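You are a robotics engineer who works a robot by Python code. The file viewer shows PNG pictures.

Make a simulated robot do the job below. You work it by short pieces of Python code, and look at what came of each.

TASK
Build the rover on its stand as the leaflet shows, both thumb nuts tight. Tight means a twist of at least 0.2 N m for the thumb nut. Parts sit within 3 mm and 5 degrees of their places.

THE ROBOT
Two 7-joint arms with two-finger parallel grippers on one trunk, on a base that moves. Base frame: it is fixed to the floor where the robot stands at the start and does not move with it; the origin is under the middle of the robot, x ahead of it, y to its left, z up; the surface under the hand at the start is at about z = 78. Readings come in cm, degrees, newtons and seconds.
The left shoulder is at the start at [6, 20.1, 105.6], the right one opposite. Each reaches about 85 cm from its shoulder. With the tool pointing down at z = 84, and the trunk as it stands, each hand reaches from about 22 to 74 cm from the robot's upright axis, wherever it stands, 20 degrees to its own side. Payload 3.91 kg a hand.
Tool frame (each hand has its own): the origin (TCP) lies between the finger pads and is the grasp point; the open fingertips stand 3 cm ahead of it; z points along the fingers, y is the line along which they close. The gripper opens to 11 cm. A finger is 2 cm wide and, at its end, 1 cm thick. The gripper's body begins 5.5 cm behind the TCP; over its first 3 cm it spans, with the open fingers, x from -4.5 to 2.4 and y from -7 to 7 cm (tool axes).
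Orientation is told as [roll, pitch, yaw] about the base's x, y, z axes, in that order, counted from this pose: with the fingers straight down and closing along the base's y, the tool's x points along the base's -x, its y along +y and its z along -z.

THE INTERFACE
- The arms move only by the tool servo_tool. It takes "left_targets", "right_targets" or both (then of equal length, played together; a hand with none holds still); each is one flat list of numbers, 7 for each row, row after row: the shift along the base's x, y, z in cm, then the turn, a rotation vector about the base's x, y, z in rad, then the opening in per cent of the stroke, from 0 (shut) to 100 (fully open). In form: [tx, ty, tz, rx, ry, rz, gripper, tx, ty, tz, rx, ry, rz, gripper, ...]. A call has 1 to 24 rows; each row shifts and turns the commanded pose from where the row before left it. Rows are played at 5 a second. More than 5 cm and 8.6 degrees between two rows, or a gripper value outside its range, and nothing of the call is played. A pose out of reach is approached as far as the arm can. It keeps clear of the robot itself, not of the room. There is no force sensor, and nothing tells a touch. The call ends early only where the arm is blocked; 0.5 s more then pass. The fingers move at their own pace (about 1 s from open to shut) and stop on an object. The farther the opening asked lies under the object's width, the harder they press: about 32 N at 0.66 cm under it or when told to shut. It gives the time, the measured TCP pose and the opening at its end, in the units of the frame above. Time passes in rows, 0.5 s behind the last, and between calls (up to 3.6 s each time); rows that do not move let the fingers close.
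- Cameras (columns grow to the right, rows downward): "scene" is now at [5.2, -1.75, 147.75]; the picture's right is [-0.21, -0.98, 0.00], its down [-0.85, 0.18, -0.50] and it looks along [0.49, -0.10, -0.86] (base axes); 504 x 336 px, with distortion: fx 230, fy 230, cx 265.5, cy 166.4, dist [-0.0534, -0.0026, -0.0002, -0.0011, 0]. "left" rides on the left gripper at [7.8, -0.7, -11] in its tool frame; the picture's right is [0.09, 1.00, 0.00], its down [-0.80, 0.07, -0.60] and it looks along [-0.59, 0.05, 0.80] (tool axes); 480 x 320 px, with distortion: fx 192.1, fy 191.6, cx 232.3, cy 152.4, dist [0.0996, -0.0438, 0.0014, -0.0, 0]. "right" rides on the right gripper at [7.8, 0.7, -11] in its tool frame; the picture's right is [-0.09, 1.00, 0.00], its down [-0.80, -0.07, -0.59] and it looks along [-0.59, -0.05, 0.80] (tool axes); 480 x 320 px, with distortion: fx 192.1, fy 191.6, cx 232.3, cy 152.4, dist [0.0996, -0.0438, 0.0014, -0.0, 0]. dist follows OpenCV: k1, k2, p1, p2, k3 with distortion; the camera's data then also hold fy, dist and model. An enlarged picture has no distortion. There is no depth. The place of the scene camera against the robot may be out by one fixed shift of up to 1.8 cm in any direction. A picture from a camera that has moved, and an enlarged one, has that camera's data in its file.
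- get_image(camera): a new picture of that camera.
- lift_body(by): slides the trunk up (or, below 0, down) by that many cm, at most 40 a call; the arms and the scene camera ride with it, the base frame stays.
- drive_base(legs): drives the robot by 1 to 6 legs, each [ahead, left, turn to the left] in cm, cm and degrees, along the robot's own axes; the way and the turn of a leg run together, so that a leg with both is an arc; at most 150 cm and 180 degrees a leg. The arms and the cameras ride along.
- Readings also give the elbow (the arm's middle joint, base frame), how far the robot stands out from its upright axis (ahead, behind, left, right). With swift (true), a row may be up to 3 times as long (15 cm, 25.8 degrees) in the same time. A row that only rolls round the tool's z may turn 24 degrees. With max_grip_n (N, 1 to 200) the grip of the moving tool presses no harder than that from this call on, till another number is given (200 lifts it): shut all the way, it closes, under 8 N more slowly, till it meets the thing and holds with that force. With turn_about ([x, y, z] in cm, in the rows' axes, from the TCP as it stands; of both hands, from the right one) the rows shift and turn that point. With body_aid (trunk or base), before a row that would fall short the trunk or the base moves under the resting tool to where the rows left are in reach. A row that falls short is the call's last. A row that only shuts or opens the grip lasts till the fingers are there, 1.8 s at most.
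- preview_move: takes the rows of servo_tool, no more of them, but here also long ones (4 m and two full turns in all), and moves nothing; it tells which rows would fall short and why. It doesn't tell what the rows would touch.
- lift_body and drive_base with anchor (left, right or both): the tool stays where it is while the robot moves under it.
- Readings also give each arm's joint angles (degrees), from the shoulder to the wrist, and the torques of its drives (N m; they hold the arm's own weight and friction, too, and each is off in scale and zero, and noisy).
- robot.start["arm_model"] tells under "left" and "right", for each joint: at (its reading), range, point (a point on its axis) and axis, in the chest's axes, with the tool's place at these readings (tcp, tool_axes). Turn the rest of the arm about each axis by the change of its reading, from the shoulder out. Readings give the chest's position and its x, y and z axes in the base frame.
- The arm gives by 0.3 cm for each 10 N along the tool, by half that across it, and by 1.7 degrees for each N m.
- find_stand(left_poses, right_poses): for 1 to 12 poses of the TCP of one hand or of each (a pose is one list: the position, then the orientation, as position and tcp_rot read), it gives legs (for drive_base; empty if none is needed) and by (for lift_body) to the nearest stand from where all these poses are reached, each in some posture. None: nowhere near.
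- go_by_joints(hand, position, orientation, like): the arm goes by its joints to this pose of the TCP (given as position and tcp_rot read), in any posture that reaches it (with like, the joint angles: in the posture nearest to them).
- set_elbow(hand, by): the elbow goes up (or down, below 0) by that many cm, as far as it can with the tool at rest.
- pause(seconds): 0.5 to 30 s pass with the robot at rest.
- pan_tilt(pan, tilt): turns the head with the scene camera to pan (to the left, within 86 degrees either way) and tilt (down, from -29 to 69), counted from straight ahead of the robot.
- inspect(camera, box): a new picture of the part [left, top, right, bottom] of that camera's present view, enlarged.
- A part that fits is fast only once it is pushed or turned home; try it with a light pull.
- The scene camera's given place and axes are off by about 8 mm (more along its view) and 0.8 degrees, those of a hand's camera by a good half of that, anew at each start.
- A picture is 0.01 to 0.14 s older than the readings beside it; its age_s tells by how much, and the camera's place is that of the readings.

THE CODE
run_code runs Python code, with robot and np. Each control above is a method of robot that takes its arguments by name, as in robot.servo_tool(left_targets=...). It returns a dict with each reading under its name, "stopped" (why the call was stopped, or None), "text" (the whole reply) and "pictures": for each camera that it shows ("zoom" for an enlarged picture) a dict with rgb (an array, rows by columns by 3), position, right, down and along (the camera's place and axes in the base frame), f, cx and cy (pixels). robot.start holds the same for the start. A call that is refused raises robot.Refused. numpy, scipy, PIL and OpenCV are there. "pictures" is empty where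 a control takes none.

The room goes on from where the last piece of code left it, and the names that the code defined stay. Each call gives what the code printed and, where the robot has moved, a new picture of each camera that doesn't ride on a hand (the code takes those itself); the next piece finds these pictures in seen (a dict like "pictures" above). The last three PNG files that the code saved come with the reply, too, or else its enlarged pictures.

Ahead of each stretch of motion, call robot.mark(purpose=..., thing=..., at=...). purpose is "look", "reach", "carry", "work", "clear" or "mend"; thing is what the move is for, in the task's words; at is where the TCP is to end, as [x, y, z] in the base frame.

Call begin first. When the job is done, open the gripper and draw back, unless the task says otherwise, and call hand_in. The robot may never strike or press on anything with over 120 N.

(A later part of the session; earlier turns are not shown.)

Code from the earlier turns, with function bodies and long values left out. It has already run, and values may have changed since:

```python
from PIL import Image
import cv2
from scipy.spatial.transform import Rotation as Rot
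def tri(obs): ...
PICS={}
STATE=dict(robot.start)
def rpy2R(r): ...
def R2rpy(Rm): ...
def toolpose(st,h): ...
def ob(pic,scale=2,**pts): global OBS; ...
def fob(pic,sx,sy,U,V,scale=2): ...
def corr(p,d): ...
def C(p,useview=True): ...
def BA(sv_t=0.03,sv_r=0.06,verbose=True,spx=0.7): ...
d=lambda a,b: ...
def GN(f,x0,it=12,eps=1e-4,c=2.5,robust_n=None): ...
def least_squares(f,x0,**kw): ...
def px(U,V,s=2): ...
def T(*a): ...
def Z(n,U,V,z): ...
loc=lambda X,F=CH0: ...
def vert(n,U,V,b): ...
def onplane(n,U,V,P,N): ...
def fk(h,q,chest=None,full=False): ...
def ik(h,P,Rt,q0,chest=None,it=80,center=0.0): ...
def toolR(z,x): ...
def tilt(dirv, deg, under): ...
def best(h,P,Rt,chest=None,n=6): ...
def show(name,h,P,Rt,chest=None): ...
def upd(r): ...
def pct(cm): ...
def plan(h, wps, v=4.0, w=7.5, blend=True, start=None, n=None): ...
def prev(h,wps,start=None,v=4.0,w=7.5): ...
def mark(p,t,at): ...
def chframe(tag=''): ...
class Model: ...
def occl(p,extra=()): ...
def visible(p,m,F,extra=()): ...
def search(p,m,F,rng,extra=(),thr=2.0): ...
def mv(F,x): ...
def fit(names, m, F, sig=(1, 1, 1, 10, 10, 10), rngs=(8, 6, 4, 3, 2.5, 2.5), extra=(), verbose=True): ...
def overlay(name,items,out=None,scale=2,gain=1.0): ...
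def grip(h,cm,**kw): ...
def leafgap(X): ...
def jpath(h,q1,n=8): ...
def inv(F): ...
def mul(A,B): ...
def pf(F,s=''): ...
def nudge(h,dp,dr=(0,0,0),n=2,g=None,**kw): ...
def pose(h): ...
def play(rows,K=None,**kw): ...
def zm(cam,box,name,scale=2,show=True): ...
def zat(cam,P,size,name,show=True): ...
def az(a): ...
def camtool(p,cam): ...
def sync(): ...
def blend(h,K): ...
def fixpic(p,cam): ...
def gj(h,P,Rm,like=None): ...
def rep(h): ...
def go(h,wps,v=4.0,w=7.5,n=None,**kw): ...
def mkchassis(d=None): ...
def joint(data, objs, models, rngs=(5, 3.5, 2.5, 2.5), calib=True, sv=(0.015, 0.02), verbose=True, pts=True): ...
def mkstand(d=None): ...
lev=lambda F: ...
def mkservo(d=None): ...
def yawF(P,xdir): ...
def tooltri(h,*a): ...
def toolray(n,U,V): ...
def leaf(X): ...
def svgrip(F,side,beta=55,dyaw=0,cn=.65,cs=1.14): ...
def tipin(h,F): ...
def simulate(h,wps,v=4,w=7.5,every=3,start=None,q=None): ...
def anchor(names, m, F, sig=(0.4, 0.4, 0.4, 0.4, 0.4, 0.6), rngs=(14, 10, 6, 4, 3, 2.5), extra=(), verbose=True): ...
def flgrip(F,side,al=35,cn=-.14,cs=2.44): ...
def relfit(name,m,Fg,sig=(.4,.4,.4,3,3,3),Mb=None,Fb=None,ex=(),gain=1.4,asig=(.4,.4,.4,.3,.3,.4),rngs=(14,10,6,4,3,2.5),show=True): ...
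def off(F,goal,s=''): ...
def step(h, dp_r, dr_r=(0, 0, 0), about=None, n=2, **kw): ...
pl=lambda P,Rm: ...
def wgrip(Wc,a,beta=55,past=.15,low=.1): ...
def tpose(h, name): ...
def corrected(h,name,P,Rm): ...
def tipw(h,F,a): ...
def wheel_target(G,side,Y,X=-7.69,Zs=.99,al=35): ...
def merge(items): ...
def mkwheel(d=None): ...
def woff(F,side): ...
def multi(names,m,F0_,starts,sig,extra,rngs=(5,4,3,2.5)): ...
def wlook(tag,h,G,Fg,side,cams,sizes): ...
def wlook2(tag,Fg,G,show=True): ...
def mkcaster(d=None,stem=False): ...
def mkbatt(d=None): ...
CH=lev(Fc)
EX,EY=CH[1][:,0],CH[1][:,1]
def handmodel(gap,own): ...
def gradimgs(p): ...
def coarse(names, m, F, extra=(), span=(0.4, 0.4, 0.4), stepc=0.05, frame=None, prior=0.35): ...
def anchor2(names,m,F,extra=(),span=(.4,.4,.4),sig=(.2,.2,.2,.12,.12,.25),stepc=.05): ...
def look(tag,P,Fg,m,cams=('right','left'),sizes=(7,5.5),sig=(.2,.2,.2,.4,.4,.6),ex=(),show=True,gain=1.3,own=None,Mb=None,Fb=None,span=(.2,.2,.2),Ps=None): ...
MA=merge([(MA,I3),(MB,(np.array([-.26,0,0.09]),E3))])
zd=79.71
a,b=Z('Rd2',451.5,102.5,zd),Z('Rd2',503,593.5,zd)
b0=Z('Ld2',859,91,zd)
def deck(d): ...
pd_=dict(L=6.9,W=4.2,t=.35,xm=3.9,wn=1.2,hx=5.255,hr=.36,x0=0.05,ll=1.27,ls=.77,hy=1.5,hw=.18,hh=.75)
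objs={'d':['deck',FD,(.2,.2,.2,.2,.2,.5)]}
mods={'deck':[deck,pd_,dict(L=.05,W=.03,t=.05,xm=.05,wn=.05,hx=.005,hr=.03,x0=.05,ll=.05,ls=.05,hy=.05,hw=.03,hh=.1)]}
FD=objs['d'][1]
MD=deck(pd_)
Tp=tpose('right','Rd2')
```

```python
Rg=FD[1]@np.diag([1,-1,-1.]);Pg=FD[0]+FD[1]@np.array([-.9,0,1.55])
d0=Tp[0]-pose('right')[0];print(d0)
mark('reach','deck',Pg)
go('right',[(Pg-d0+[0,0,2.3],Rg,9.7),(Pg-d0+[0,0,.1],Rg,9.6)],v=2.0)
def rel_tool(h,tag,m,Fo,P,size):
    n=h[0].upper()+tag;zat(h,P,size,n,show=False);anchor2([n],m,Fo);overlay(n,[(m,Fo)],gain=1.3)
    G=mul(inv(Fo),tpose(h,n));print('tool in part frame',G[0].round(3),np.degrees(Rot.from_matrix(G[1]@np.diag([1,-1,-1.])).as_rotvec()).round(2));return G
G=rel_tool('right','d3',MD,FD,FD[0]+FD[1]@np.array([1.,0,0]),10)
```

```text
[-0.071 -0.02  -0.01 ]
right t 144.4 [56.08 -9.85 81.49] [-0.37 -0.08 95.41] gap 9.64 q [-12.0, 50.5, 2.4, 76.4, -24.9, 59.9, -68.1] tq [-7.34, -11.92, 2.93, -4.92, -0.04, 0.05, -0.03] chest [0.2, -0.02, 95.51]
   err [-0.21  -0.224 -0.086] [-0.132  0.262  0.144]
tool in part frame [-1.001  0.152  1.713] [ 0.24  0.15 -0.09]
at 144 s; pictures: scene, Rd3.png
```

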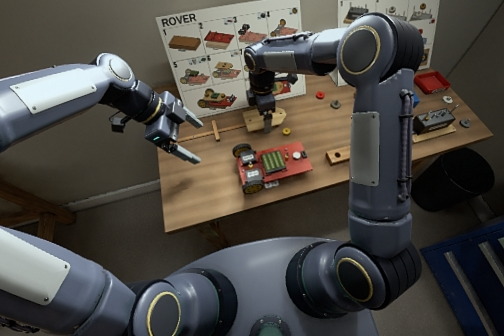

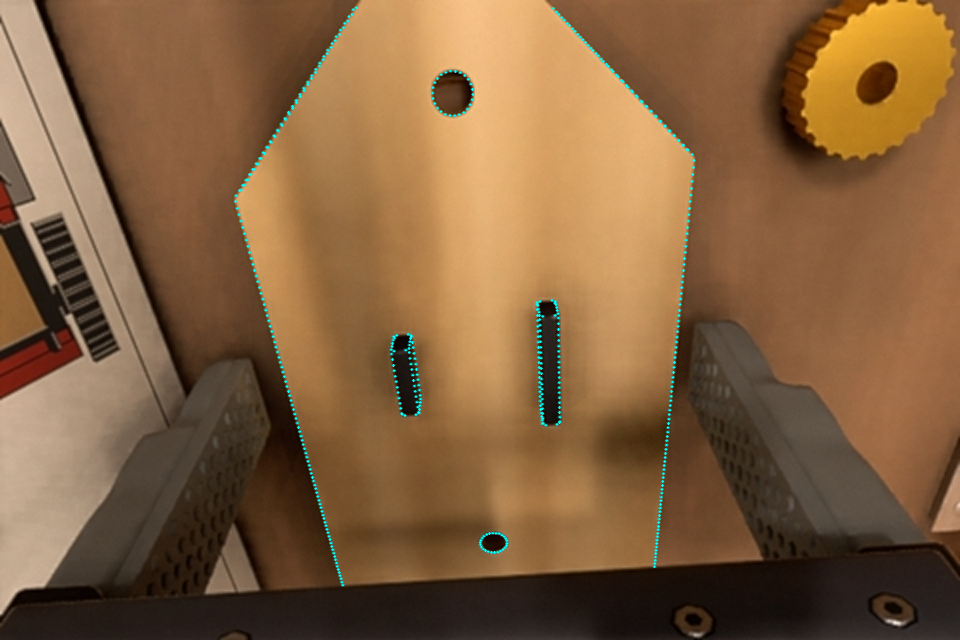

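```python
dpw=FD[1]@np.array([0,-.1,-.18])
play({'right':np.array([np.r_[dpw,0,0,0,pct(9.0)]])});grip('right',0)
zat('right',FD[0]+FD[1]@np.array([1.,0,0]),10,'Rd4',show=False)
Fd=fit(['Rd4'],MD,coarse(['Rd4'],MD,FD,(),(.3,.3,.3),.05),sig=(.2,.2,.2,.5,.5,.5),rngs=(4,3,2.5,2.5));overlay('Rd4',[(MD,Fd)],gain=1.3)
sync();G_d=mul(inv(pose('right')),Fd);print(G_d[0],np.degrees(Rot.from_matrix(G_d[1]@np.diag([1,-1,-1.])).as_rotvec()))
```

```text
right t 146.3 [55.97 -9.97 81.23] [-0.2   0.17 95.39] gap 8.25 q [-12.1, 50.5, 2.3, 76.8, -25.0, 59.8, -67.8] tq [-6.88, -11.65, 3.19, -5.18, -0.03, 0.07, -0.06] chest [0.19, -0.02, 95.51]
fit ['Rd4'] n 456 med px 0.21 moved [ 0.018  0.006 -0.001 -0.07  -0.253 -0.112] sd [0.006 0.004 0.014 0.236 0.204 0.073]
[ 1.068 -0.027  1.592] [-0.179  0.1   -0.051]
at 146 s; pictures: scene, Rd4.png
```

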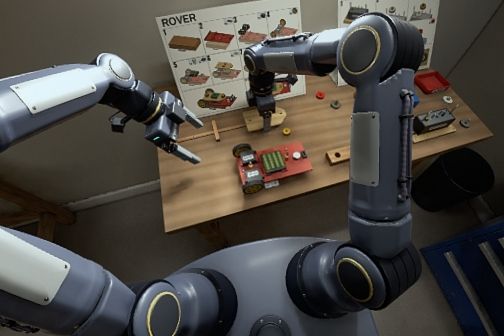

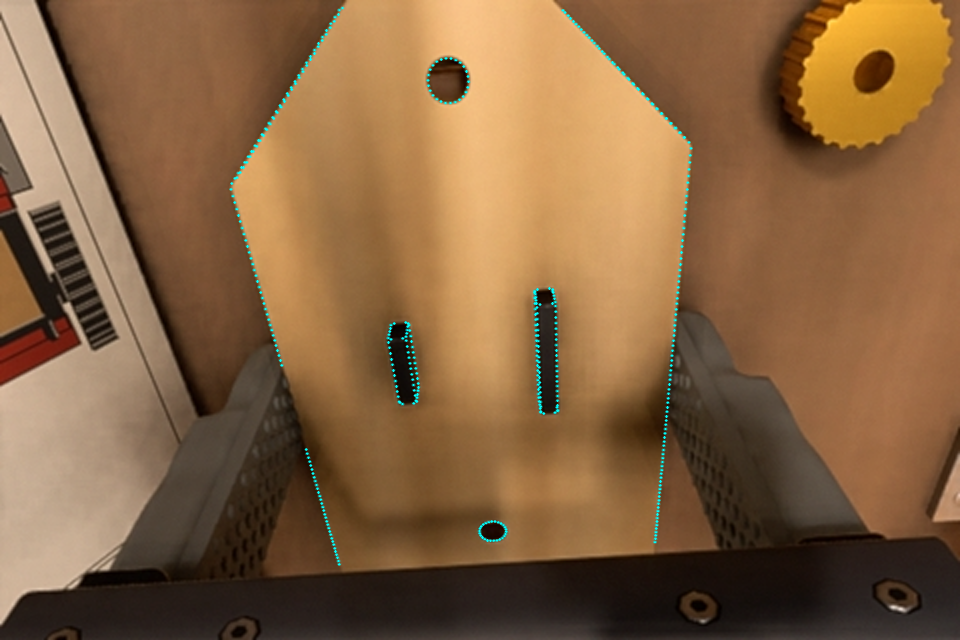

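```python
goalD=(CH[0]+CH[1]@np.array([-1.448,0,2.516]),CH[1].copy())
Tg=mul(goalD,inv(G_d));print(Tg[0],R2rpy(Tg[1]))
mark('carry','deck',Tg[0])
p,Rr=pose('right')
go('right',[(p+[0,0,2.5],Rr),(p+[-2,0,6],Rr),(p+[-6,0.4,7.6],Tg[1]),(Tg[0]+[2.5,0,4.0],Tg[1]),(Tg[0]+[0,0,3.2],Tg[1]),(Tg[0]+[0,0,2.1],Tg[1])],v=2.6)
PmD=goalD[0]+[0,0,1.0]
F=look('d5',PmD,mul(pose('right'),G_d),MD,cams=('right','scene','left'),sizes=(11.5,10,8),own='right',Ps=[PmD+2.0*EX,PmD,PmD-2*EX]);dp,dr=off(F,goalD)
```

```text
[37.434 -7.156 84.839] [-0.179 -0.1   95.339]
right t 149.1 [37.77 -7.17 87.17] [-0.57 -0.3  95.48] gap 8.25 q [-23.3, 25.6, 5.3, 113.1, -25.0, 53.3, -50.1] tq [-3.86, -6.8, 2.69, -4.55, 0.03, -0.03, -0.1] chest [0.15, -0.02, 95.51]
   err [-0.34   0.017 -0.23 ] [-0.239  0.366 -0.139]
   right view corr [ 0.248  0.021  0.059 -0.027  0.224 -0.378]
   scene view corr [ 0.022 -0.056  0.06  -0.026 -0.067 -0.09 ]
   left view corr [-0.089 -0.308  0.413 -0.123  0.436  0.207]
fit ['Rd5', 'Sd5', 'Ld5'] n 1536 med px 0.67 moved [ 0.02  -0.012 -0.036  0.107  0.083 -0.258] sd [0.003 0.002 0.004 0.068 0.036 0.039]
 off [-0.06   0.092  2.177] rot [0.54 0.31 0.32]
at 149 s; pictures: scene, Rd5.png, Sd5.png, Ld5.png
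```

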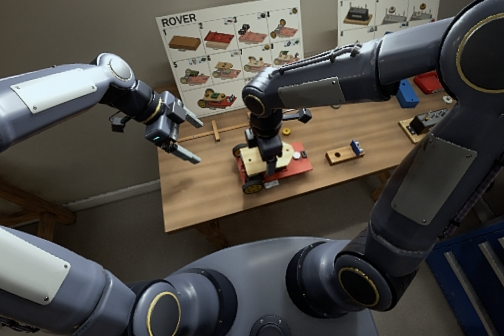

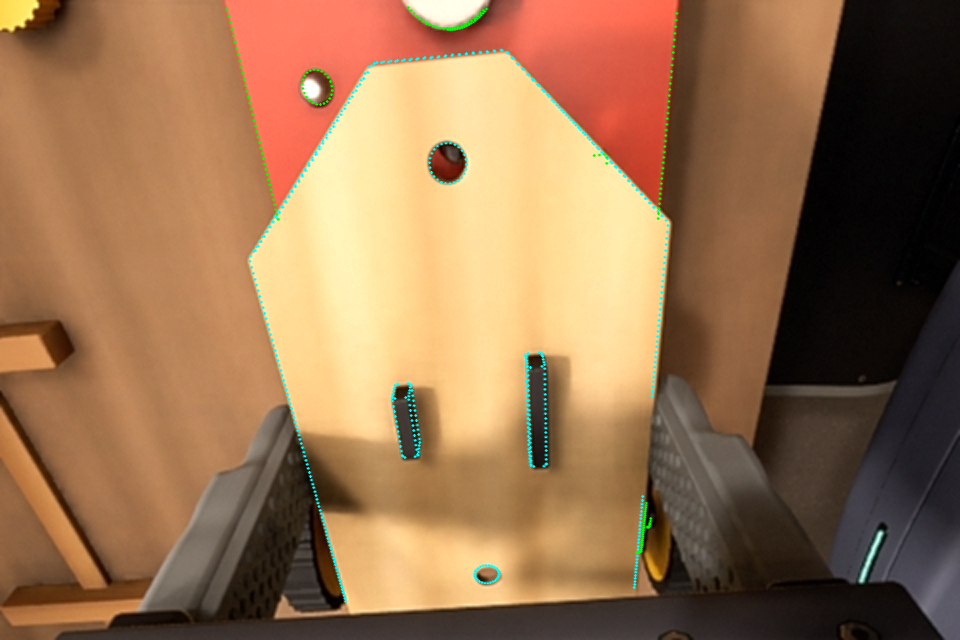

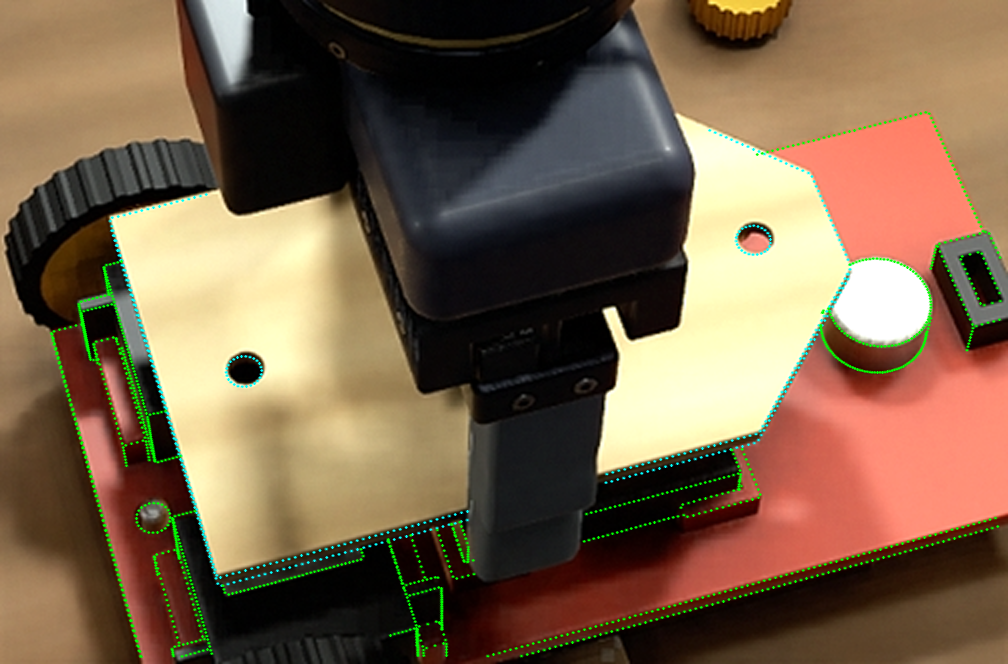

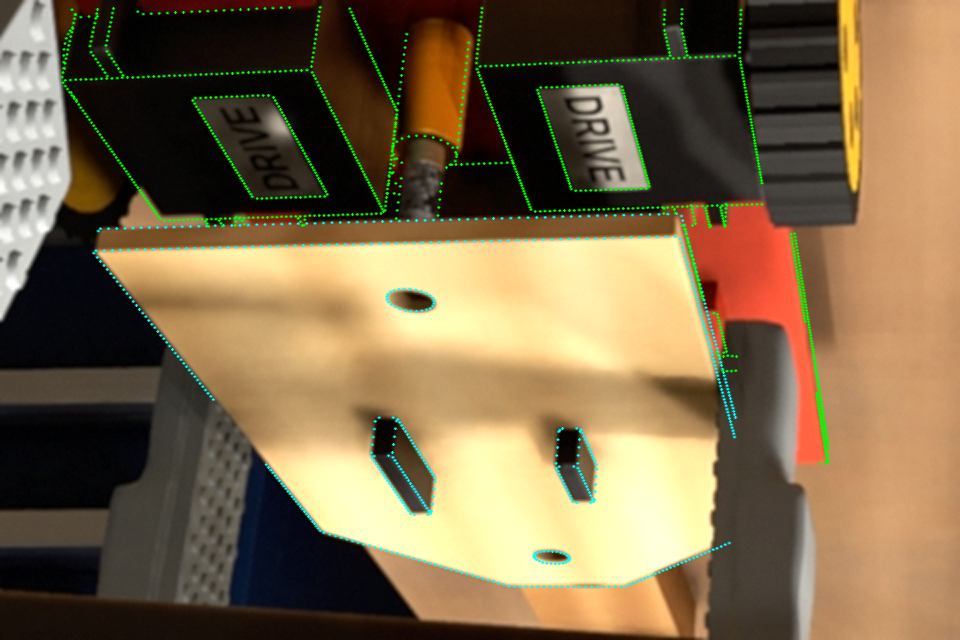

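```python
step('right',[0.04,-0.07,-0.62],(-.3,-.2,-.25),about=F[0],n=3)
def lookD(tag,show=True):
    F=look(tag,PmD,mul(pose('right'),G_d),MD,cams=('right','scene','left'),sizes=(11.5,10,8),own='right',Ps=[PmD+3.5*EX,PmD,PmD-2*EX],show=False)
    dp,dr=off(F,goalD)
    for s,nm in((1,'front'),(-1,'rear')): print('  ',nm,(CH[1].T@(F[0]+F[1]@np.array([s*5.255,0,0])-goalD[0]-goalD[1]@np.array([s*5.255,0,0]))).round(3))
    if show:
        zat('right',F[0]+F[1]@np.array([5.255,0,0]),2.2,'Rh',show=False);overlay('Rh',[(MA,CH),(MD,F)],gain=1.3)
        zat('left',F[0]+F[1]@np.array([-5.255,0,-.5]),3.5,'Lh',show=False);overlay('Lh',[(MA,CH),(MD,F)],gain=1.3)
        zat('scene',F[0],8,'Sh',show=False);overlay('Sh',[(MA,CH),(MD,F)],gain=1.1)
    return F,dp,dr
F,dp,dr=lookD('d6')
```

```text
right t 150.0 [37.44 -7.28 86.42] [ 0.21 -0.04 95.36] gap 8.25 q [-23.2, 26.6, 5.1, 113.3, -25.2, 52.9, -49.9] tq [-4.4, -6.76, 2.59, -4.24, -0.06, -0.04, 0.01] chest [0.15, -0.01, 95.51]
   asked [ 0.035 -0.057 -0.625] moved [ 0.073 -0.346 -0.746] [-0.779 -0.268 -0.119]
   right view corr [ 0.045  0.076 -0.082 -0.195 -0.011 -0.083]
   scene view corr [ 0.081 -0.03   0.058 -0.01  -0.104 -0.147]
   left view corr [-0.104 -0.269  0.383 -0.051  0.448  0.255]
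fit ['Rd6', 'Sd6', 'Ld6'] n 1519 med px 0.54 moved [ 0.016 -0.005 -0.035  0.271 -0.147  0.219] sd [0.003 0.003 0.004 0.068 0.036 0.038]
 off [ 0.039 -0.058  1.527] rot [-0.05 -0.02  0.3 ]
   front [ 0.039 -0.031  1.528]
   rear [ 0.039 -0.086  1.525]
at 150 s; pictures: scene, Rh.png, Lh.png, Sh.png
```

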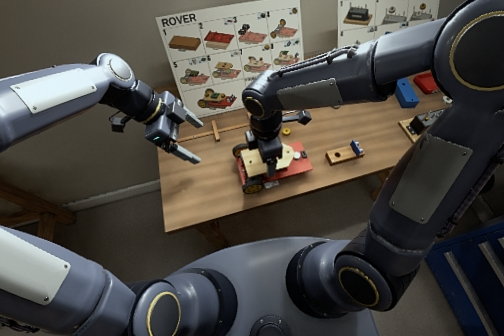

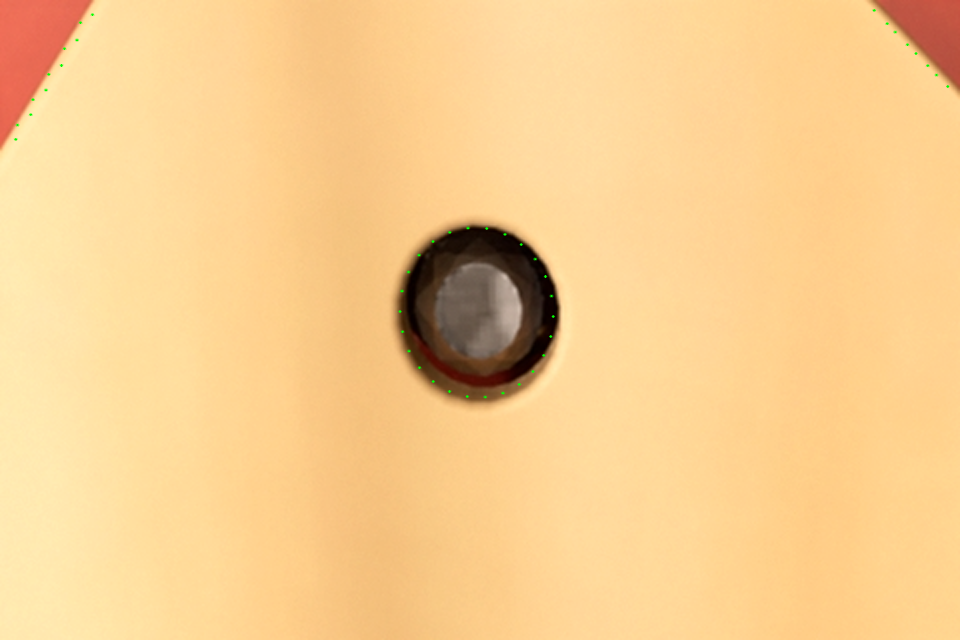

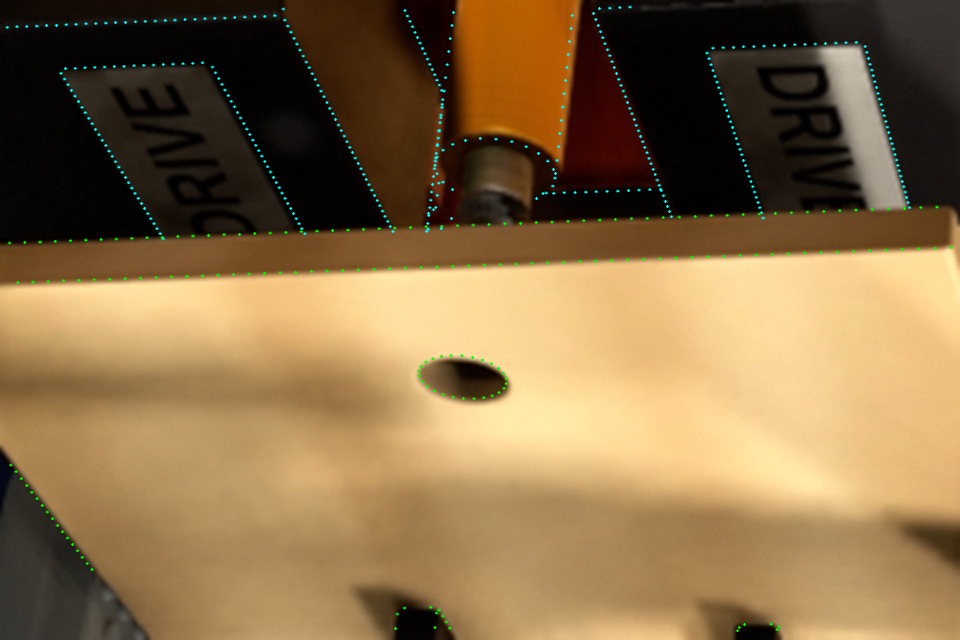

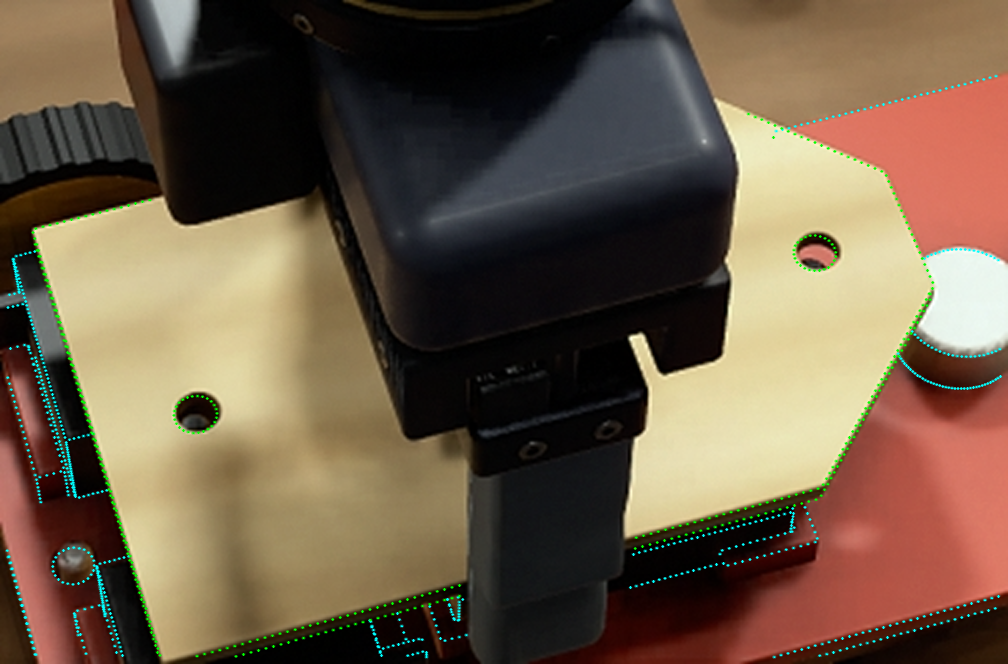

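```python
step('right',[-0.02,0.03,-0.8],n=4)
F,dp,dr=lookD('d7')
```

```text
right t 151.1 [37.38 -7.19 85.72] [ 0.21 -0.02 95.46] gap 8.25 q [-23.2, 27.5, 4.8, 114.0, -25.8, 51.3, -49.3] tq [-3.89, -6.6, 2.86, -4.26, 0.03, 0.13, -0.11] chest [0.15, -0.01, 95.51]
   asked [-0.02  0.03 -0.8 ] moved [-0.091 -0.045 -0.703] [-0.001 -0.02   0.098]
   right view corr [ 0.044  0.018  0.169  0.129 -0.243  0.262]
   scene view corr [-0.173 -0.088  0.07  -0.013  0.106  0.197]
   left view corr [ 0.152 -0.127  0.368  0.16   0.14   0.284]
fit ['Rd7', 'Sd7', 'Ld7'] n 1481 med px 0.39 moved [-0.005  0.001 -0.012  0.52   0.46   0.25 ] sd [0.003 0.002 0.004 0.068 0.036 0.037]
 off [-0.056 -0.043  0.728] rot [0.16 0.24 0.01]
   front [-0.056 -0.042  0.706]
   rear [-0.056 -0.044  0.751]
at 151 s; pictures: scene, Rh.png, Lh.png, Sh.png
```

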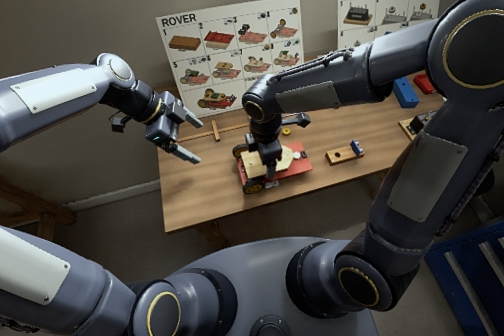

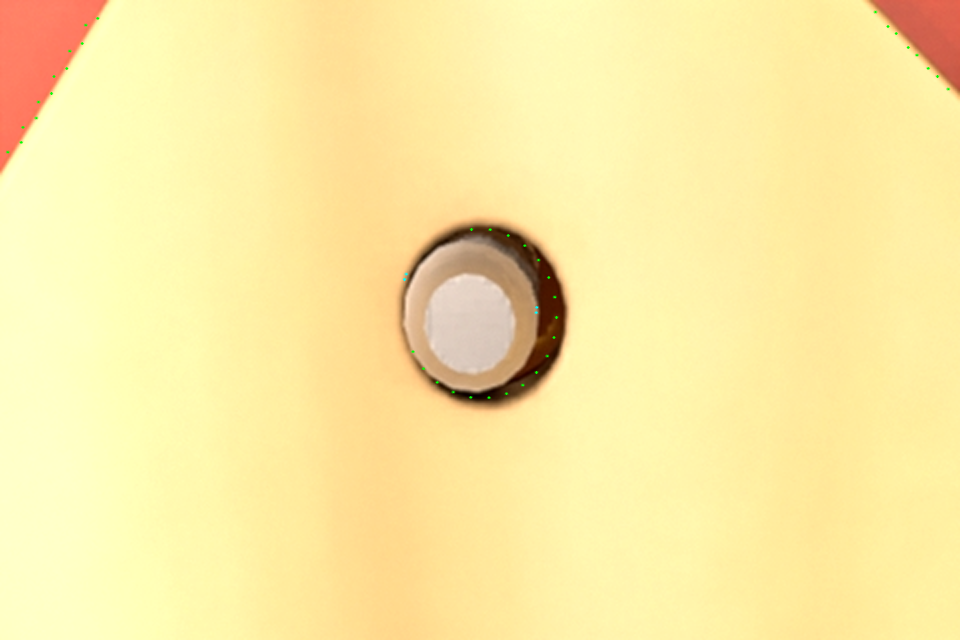

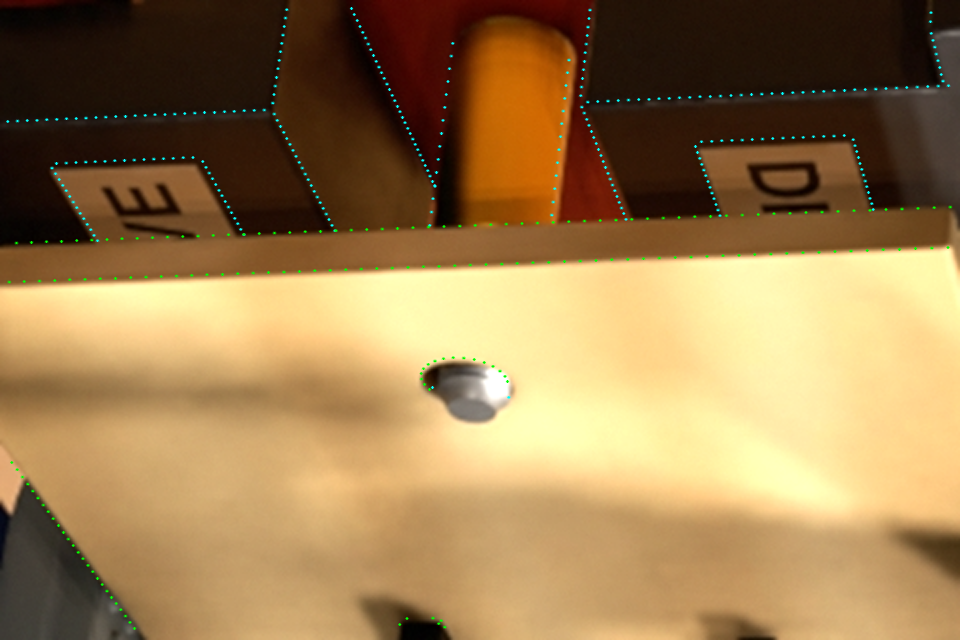

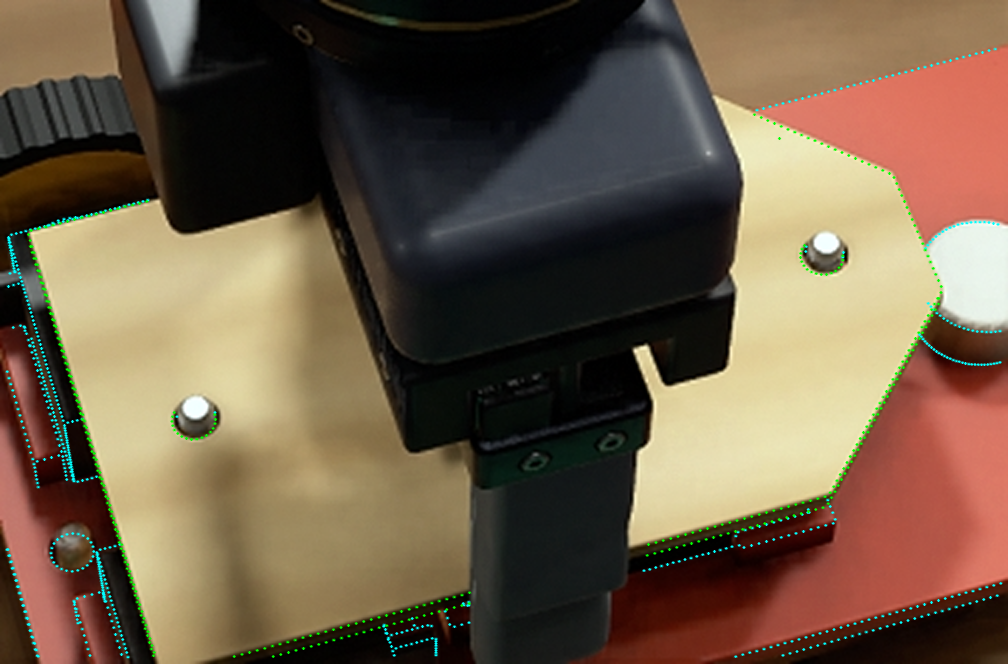

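```python
step('right',[0.02,0.02,-0.95],n=4)
F,dp,dr=lookD('d8')
```

```text
right t 152.2 [37.49 -6.97 85.  ] [ 0.01  0.05 95.36] gap 8.25 q [-23.2, 28.6, 4.5, 114.2, -26.4, 50.1, -48.8] tq [-3.86, -5.88, 2.7, -3.3, 0.1, -0.38, -0.11] chest [0.21, -0.02, 95.57]
   asked [ 0.02  0.02 -0.95] moved [-0.21   0.125 -0.717] [ 0.209 -0.071 -0.101]
   right view corr [ 0.08  -0.129  0.078  0.139 -0.11   0.146]
   scene view corr [-0.18  -0.055  0.063  0.     0.106  0.161]
   left view corr [ 0.246 -0.185  0.346  0.004 -0.057  0.272]
fit ['Rd8', 'Sd8', 'Ld8'] n 1462 med px 0.39 moved [-0.015  0.005  0.021  0.202  0.284  0.099] sd [0.004 0.003 0.004 0.071 0.037 0.037]
 off [-0.106  0.008 -0.009] rot [ 0.01 -0.01 -0.07]
   front [-0.106  0.002 -0.008]
   rear [-0.106  0.015 -0.01 ]
at 152 s; pictures: scene, Rh.png, Lh.png, Sh.png
```

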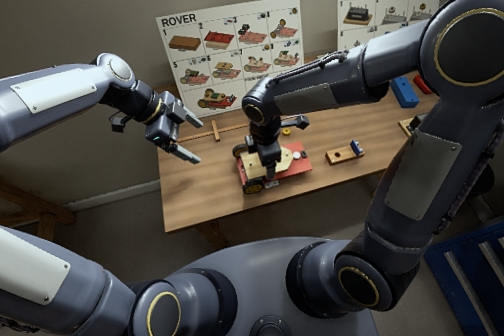

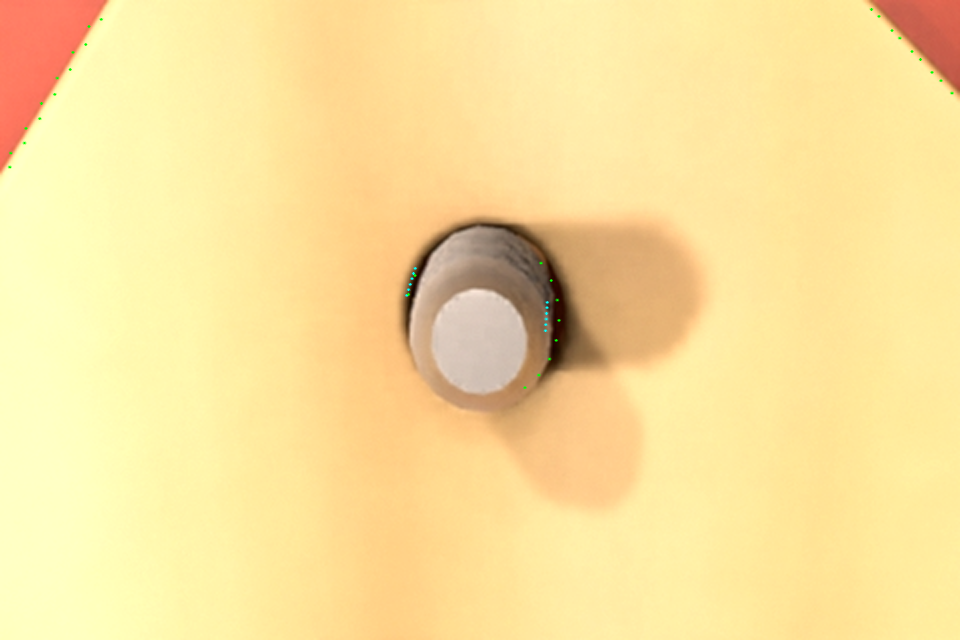

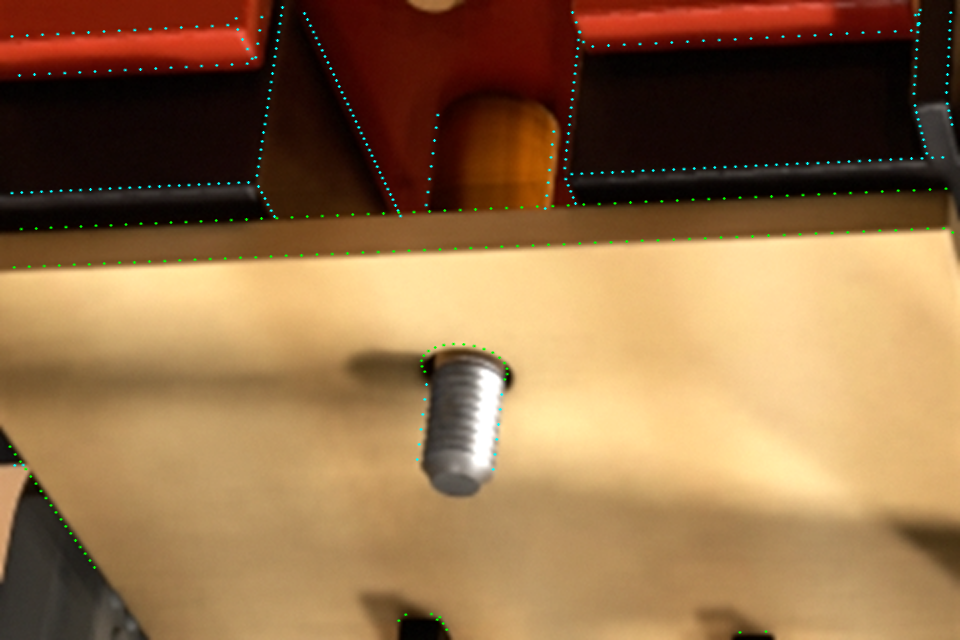

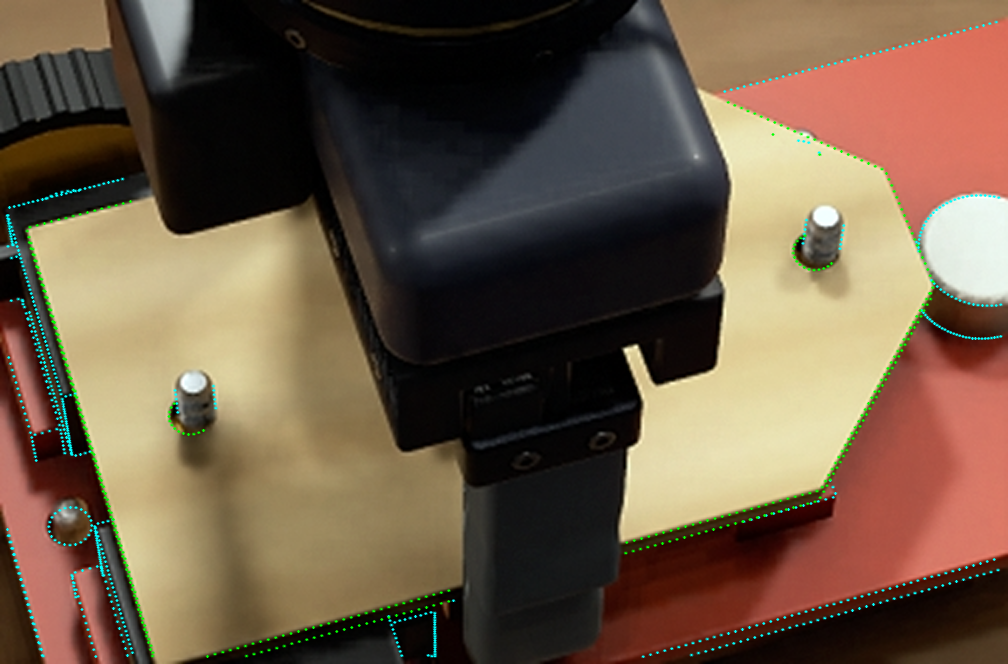

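```python
SF=CH[0]+CH[1]@np.array([3.808,0,0]);SR=CH[0]+CH[1]@np.array([-6.704,0,0]);print(SF,SR)
for y in(95,150,205,0,-110): show('front stud','right',SF+[0,0,6.3],rpy2R([0,0,y]))
show('nutB','right',np.array([49.2,-16.45,81]),rpy2R([0,0,150]))
print('left now',STATE['left_joint angles'],R2rpy(pose('left')[1]))
for y in(-95,0,90,130,-180): show('rear stud','left',SR+[0,0,6.3],rpy2R([0,0,y]))
for y in(-95,-40,0,40): show('nutA','left',np.array([61.9,19.75,81]),rpy2R([0,0,y]))
print(STATE.keys())
```

```text
[ 38.059 -13.447  80.729] [37.072 -2.981 80.729]
front stud right [ 38.1 -13.4  87. ] [ 0.  0. 95.]
     [-10.  21.  10. 115. -28.  54. -57.] elbow [ 18. -29. 126.]
front stud right [ 38.1 -13.4  87. ] [  0.   0. 150.]
     [  -7.   22.   12.  115.  -29.   54. -111.] elbow [ 18. -29. 126.]
     [-74.  73. -96. 115.  57.  75. 170.] elbow [ 15.   6. 115.]
front stud right [ 38.1 -13.4  87. ] [   0.    0. -155.]
     [  25.   31.   54.  115.  -48.   66. -150.] elbow [ 22. -37. 120.]
     [-72.  47. -76. 115.  31.  55. 138.] elbow [ 14.  -6. 125.]
     [106. -57.  96. 115.  42.  62. 128.] elbow [ 14.  -1. 122.]
front stud right [ 38.1 -13.4  87. ] [0. 0. 0.]
     [-18.  21.   0. 115. -24.  53.  34.] elbow [ 18. -27. 127.]
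     [  7.  24.  30. 115. -36.  58.  45.] elbow [ 19. -32. 124.]
front stud right [ 38.1 -13.4  87. ] [   0.    0. -110.]
     [-45.  24. -33. 115.  -8.  49. 130.] elbow [ 16. -21. 128.]
nutB right [ 49.2 -16.4  81. ] [  0.   0. 150.]
     [   6.   41.   19.   96.  -40.   56. -115.] elbow [ 28. -31. 119.]
left now [-4.7, 19.6, 4.7, 104.1, 8.0, 58.4, -91.3] [ -0.067 -28.175 -96.747]
rear stud left [37.1 -3.  87. ] [  0.   0. -95.]
     [-31.  37.  11. 103. -26.  57. -36.] elbow [ 24.  19. 125.]
     [-52.  38. -16. 103.  -7.  53. -52.] elbow [ 19.  14. 126.]
rear stud left [37.1 -3.  87. ] [0. 0. 0.]
     [-44.  37.  -5. 103. -15.  54.  50.] elbow [ 21.  16. 126.]
     [-66.  42. -36. 103.   9.  53.  29.] elbow [ 15.   9. 126.]
     [-22.  39.  24. 103. -35.  61.  66.] elbow [ 26.  22. 123.]
rear stud left [37.1 -3.  87. ] [ 0.  0. 90.]
     [-63.  41. -32. 103.   5.  53. 122.] elbow [ 16.  10. 126.]
rear stud left [37.1 -3.  87. ] [  0.   0. 130.]
     [  -4.   49.   51.  103.  -52.   72. -151.] elbow [ 31.  26. 117.]
     [-81.  55. -61. 103.  34.  60. 139.] elbow [ 10.   1. 123.]
rear stud left [37.1 -3.  87. ] [   0.    0. -180.]
     [ -21.   39.   25.  103.  -35.   61. -114.] elbow [ 26.  22. 123.]
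     [ -8.  45.  44. 103. 133. -68.  76.] elbow [ 30.  25. 119.]
nutA left [61.9 19.8 81. ] [  0.   0. -95.]
     [  3.  56.  11.  60. -31.  69. -79.] elbow [ 34.  28. 113.]
     [-12.  57. -20.  60.  -4.  65. -92.] elbow [ 34.  21. 115.]
nutA left [61.9 19.8 81. ] [  0.   0. -40.]
     [  1.  56.   7.  60. -28.  68. -25.] elbow [ 34.  27. 113.]
     [-17.  59. -32.  60.   8.  65. -44.] elbow [ 34.  18. 115.]
     [ 10.  58.  27.  60. 135. -73. 162.] elbow [ 34.  31. 111.]
nutA left [61.9 19.8 81. ] [0. 0. 0.]
     [ -0.  56.   5.  60. -26.  67.  14.] elbow [ 34.  27. 114.]
     [-21.  61. -40.  60.  16.  66.  -8.] elbow [ 34.  16. 114.]
nutA left [61.9 19.8 81. ] [ 0.  0. 40.]
     [-23.  63. -46.  60.  22.  66.  29.] elbow [ 34.  14. 114.]
     [  2.  56.   9.  60. -30.  68.  56.] elbow [ 34.  28. 113.]
dict_keys(['stopped', 'text', 't', 'left_position', 'left_tcp_rot', 'left_finger_gap', 'left_joint angles', 'left_joint torques', 'left_elbow', 'right_position', 'right_tcp_rot', 'right_finger_gap', 'right_joint angles', 'right_joint torques', 'right_elbow', 'trunk travel left (down, up)', 'robot x, y, heading', 'stands out', 'chest position', 'chest axes', 'head pan, tilt', 'pictures', 'arm_model', "left joints allow a turn about the tool's z of", "right joints allow a turn about the tool's z of"])
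at 152 s; pictures: none, as the robot has not moved
```

```python
mark('clear','deck',[37.5,-7,88.5])
play({'right':np.array([np.r_[0,0,.15,0,0,0,0]])});grip('right',9.6);sync()
p,Rr=pose('right');RnB=rpy2R([0,0,150])
go('right',[(p+[0,0,3.6],Rr,9.6)],v=2.0)
F=look('d9',PmD,goalD,MD,cams=('right','scene','left'),sizes=(11.5,10,8),Ps=[PmD+2*EX,PmD,PmD-2*EX],show=False);dp,dr=off(F,goalD)
FDk=F
mark('reach','thumb nut',[49.2,-16.45,84.3])
go('right',[(p+[3,-3,4.2],rpy2R([0,0,110]),7),([47,-14.8,88],rpy2R([0,0,140]),4.6),([49.1,-16.4,84.4],RnB,4.4)])
zat('right',np.array([49.2,-16.45,79]),4,'Rn1');zat('scene',np.array([49.2,-16.45,80]),5,'Sn1');zat('left',np.array([49.2,-16.45,80]),5,'Ln1')
```

```text
right t 153.6 [37.52 -6.97 84.78] [ 0.2   0.12 95.3 ] gap 9.54 q [-23.2, 28.7, 4.5, 114.2, -26.4, 50.1, -48.8] tq [-4.33, -7.19, 2.72, -4.29, 0.0, 0.06, -0.06] chest [0.23, -0.01, 95.55]
right t 154.7 [37.5  -7.08 88.57] [ 0.05 -0.03 95.38] gap 9.54 q [-23.7, 24.4, 6.0, 111.6, -24.0, 56.8, -50.5] tq [-4.3, -6.42, 3.03, -4.78, 0.02, 0.08, -0.07] chest [0.22, -0.02, 95.55]
   err [ 0.017  0.109 -0.192] [-0.164  0.129 -0.085]
   right view corr [ 0.058 -0.019  0.2    0.383 -0.067  0.196]
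   scene view corr [-0.143 -0.055  0.06  -0.002  0.076  0.114]
   left view corr [ 0.208 -0.193  0.314 -0.004  0.016  0.308]
fit ['Rd9', 'Sd9', 'Ld9'] n 1729 med px 0.36 moved [-0.015  0.007  0.018  0.446 -0.029 -0.014] sd [0.003 0.002 0.004 0.064 0.037 0.035]
 off [-0.095  0.007 -0.022] rot [ 0.45 -0.03 -0.01]
right t 157.3 [ 49.09 -16.5   84.14] [  0.09  -0.   149.75] gap 4.5 q [-1.5, 35.6, 10.3, 94.8, -31.0, 57.8, -121.2] tq [-6.05, -9.7, 3.62, -4.48, -0.04, -0.04, 0.03] chest [0.26, -0.04, 95.57]
   err [0.015 0.098 0.26 ] [ 0.077 -0.05   0.254]
at 157 s; pictures: scene, Rn1.png, Sn1.png, Ln1.png
```

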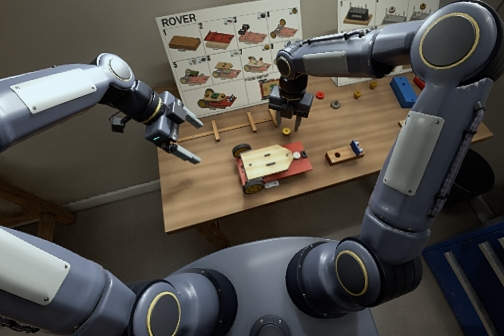

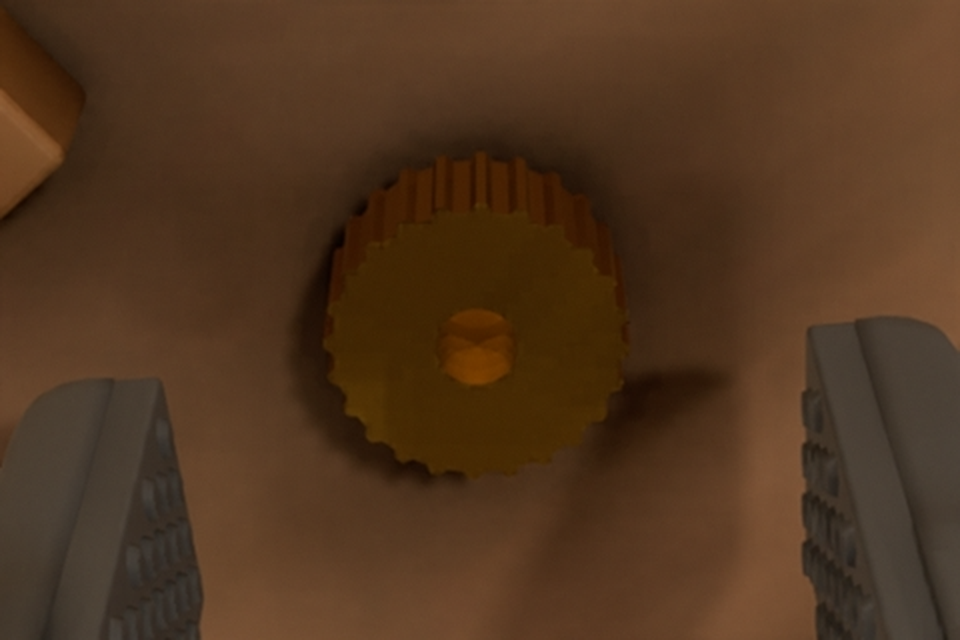

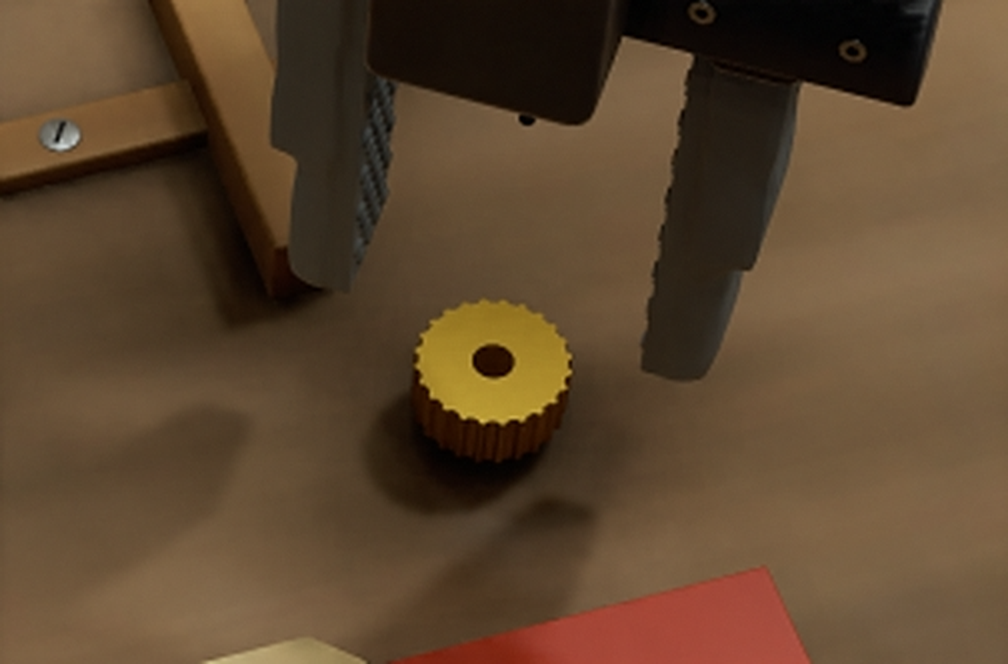

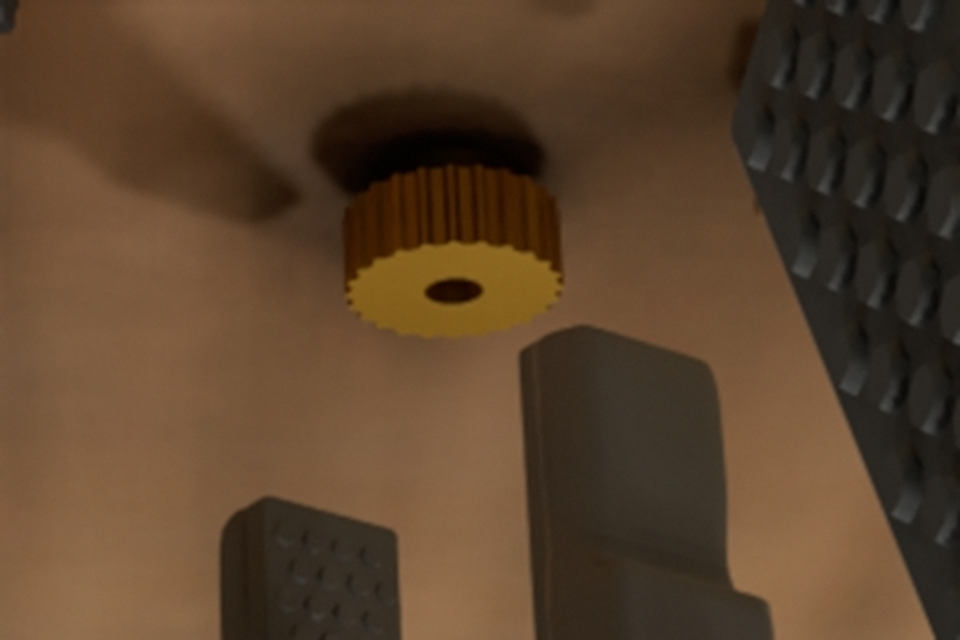

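```python
c,res=T(('Rn1',477,346),('Sn1',492.5,360.5),('Ln1',453.5,290.5));print(c,res)
print(T(('Rn1',477,346),('Sn1',492.5,360.5)))
zc=c[2]
for n,pts in dict(Rn1=[(323,345),(631,346),(481,205),(481,480),(437,346),(517,346)],Sn1=[(413,360),(573,362),(471,360),(514,361)],Ln1=[(345,292),(565,287)]).items():
    c0=Z(n,*dict(Rn1=(477,346),Sn1=(492.5,360.5),Ln1=(453.5,290.5))[n],zc)
    print(n,c0,[round(float(np.linalg.norm(Z(n,U,V,zc)-c0)),3) for U,V in pts])
b=Z('Rn1',481,205,zc);print(vert('Rn1',481,151,b))
b=Z('Ln1',455,240,zc);print(vert('Ln1',451,164,b))
b=Z('Sn1',497,425,zc);print(vert('Sn1',497,463,b))
for n in('Rn1','Ln1'):
    im=PICS[n]['rgb'].astype(float);im=np.clip((im/255)**.6*330,0,255).astype(np.uint8);Image.fromarray(cv2.resize(im,None,fx=2,fy=2,interpolation=cv2.INTER_CUBIC)).save(n+'g.png')
```

```text
[ 49.097 -16.452  79.498] [0.117, 0.021, 0.128]
(array([ 49.177, -16.438,  79.413]), [0.02, 0.02])
Rn1 [ 49.222 -16.445  79.498] [1.24, 1.241, 1.212, 1.249, 0.322, 0.322]
Sn1 [ 49.104 -16.432  79.498] [1.261, 1.276, 0.341, 0.341]
Ln1 [ 48.994 -16.57   79.498] [1.253, 1.275]
[ 50.192 -17.172  78.437]
[ 48.827 -15.307  78.511]
[ 47.825 -16.267  78.527]
at 157 s; pictures: Rn1g.png, Ln1g.png
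```

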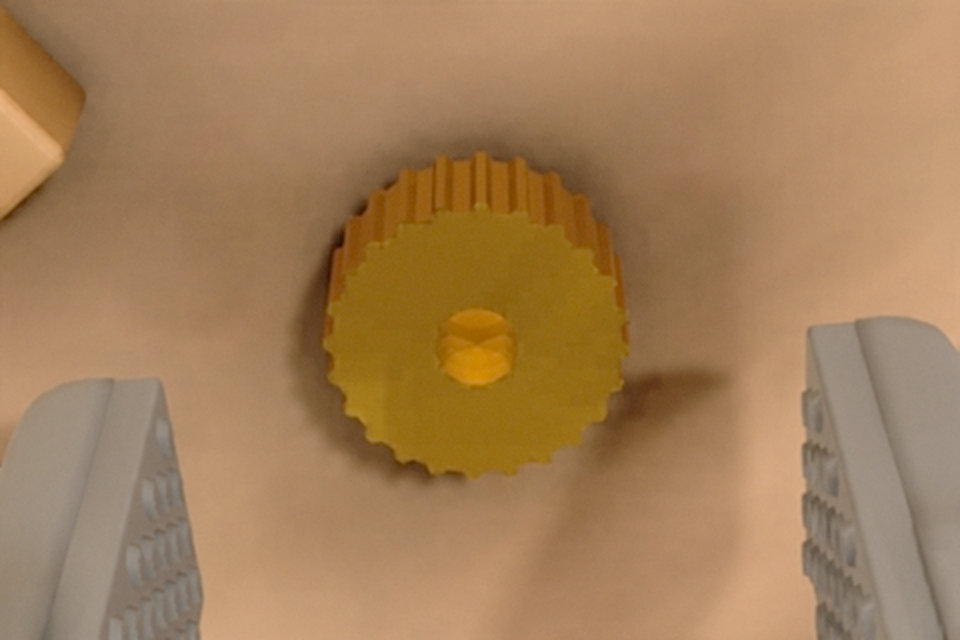

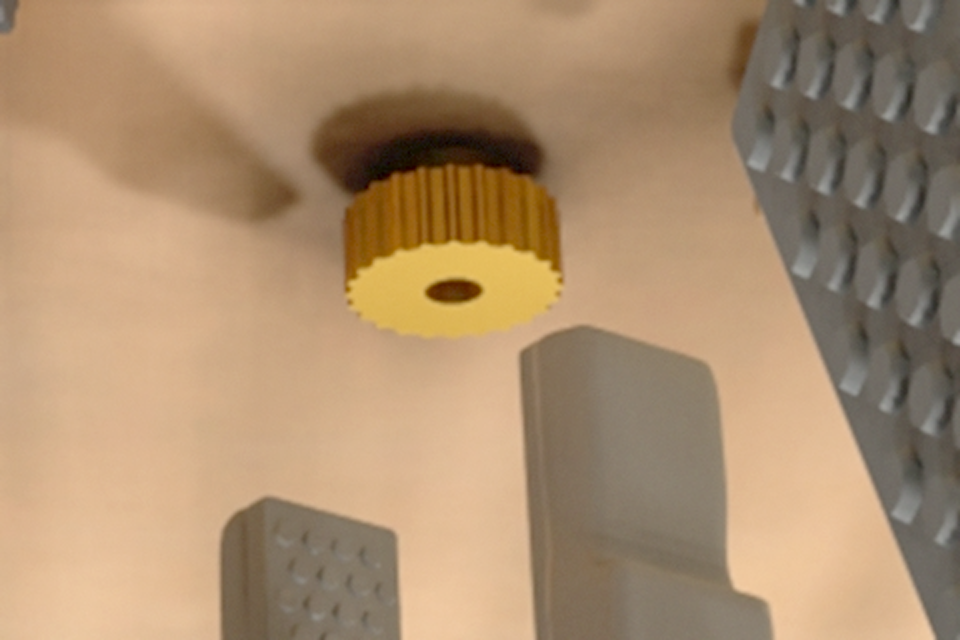

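```python
zm('scene',[205,50,290,107],'Sl7');zm('scene',[230,14,310,67],'Sl8');zm('scene',[175,70,255,123],'Sl9')
```

```text
at 157 s; pictures: Sl7.png, Sl8.png, Sl9.png
```

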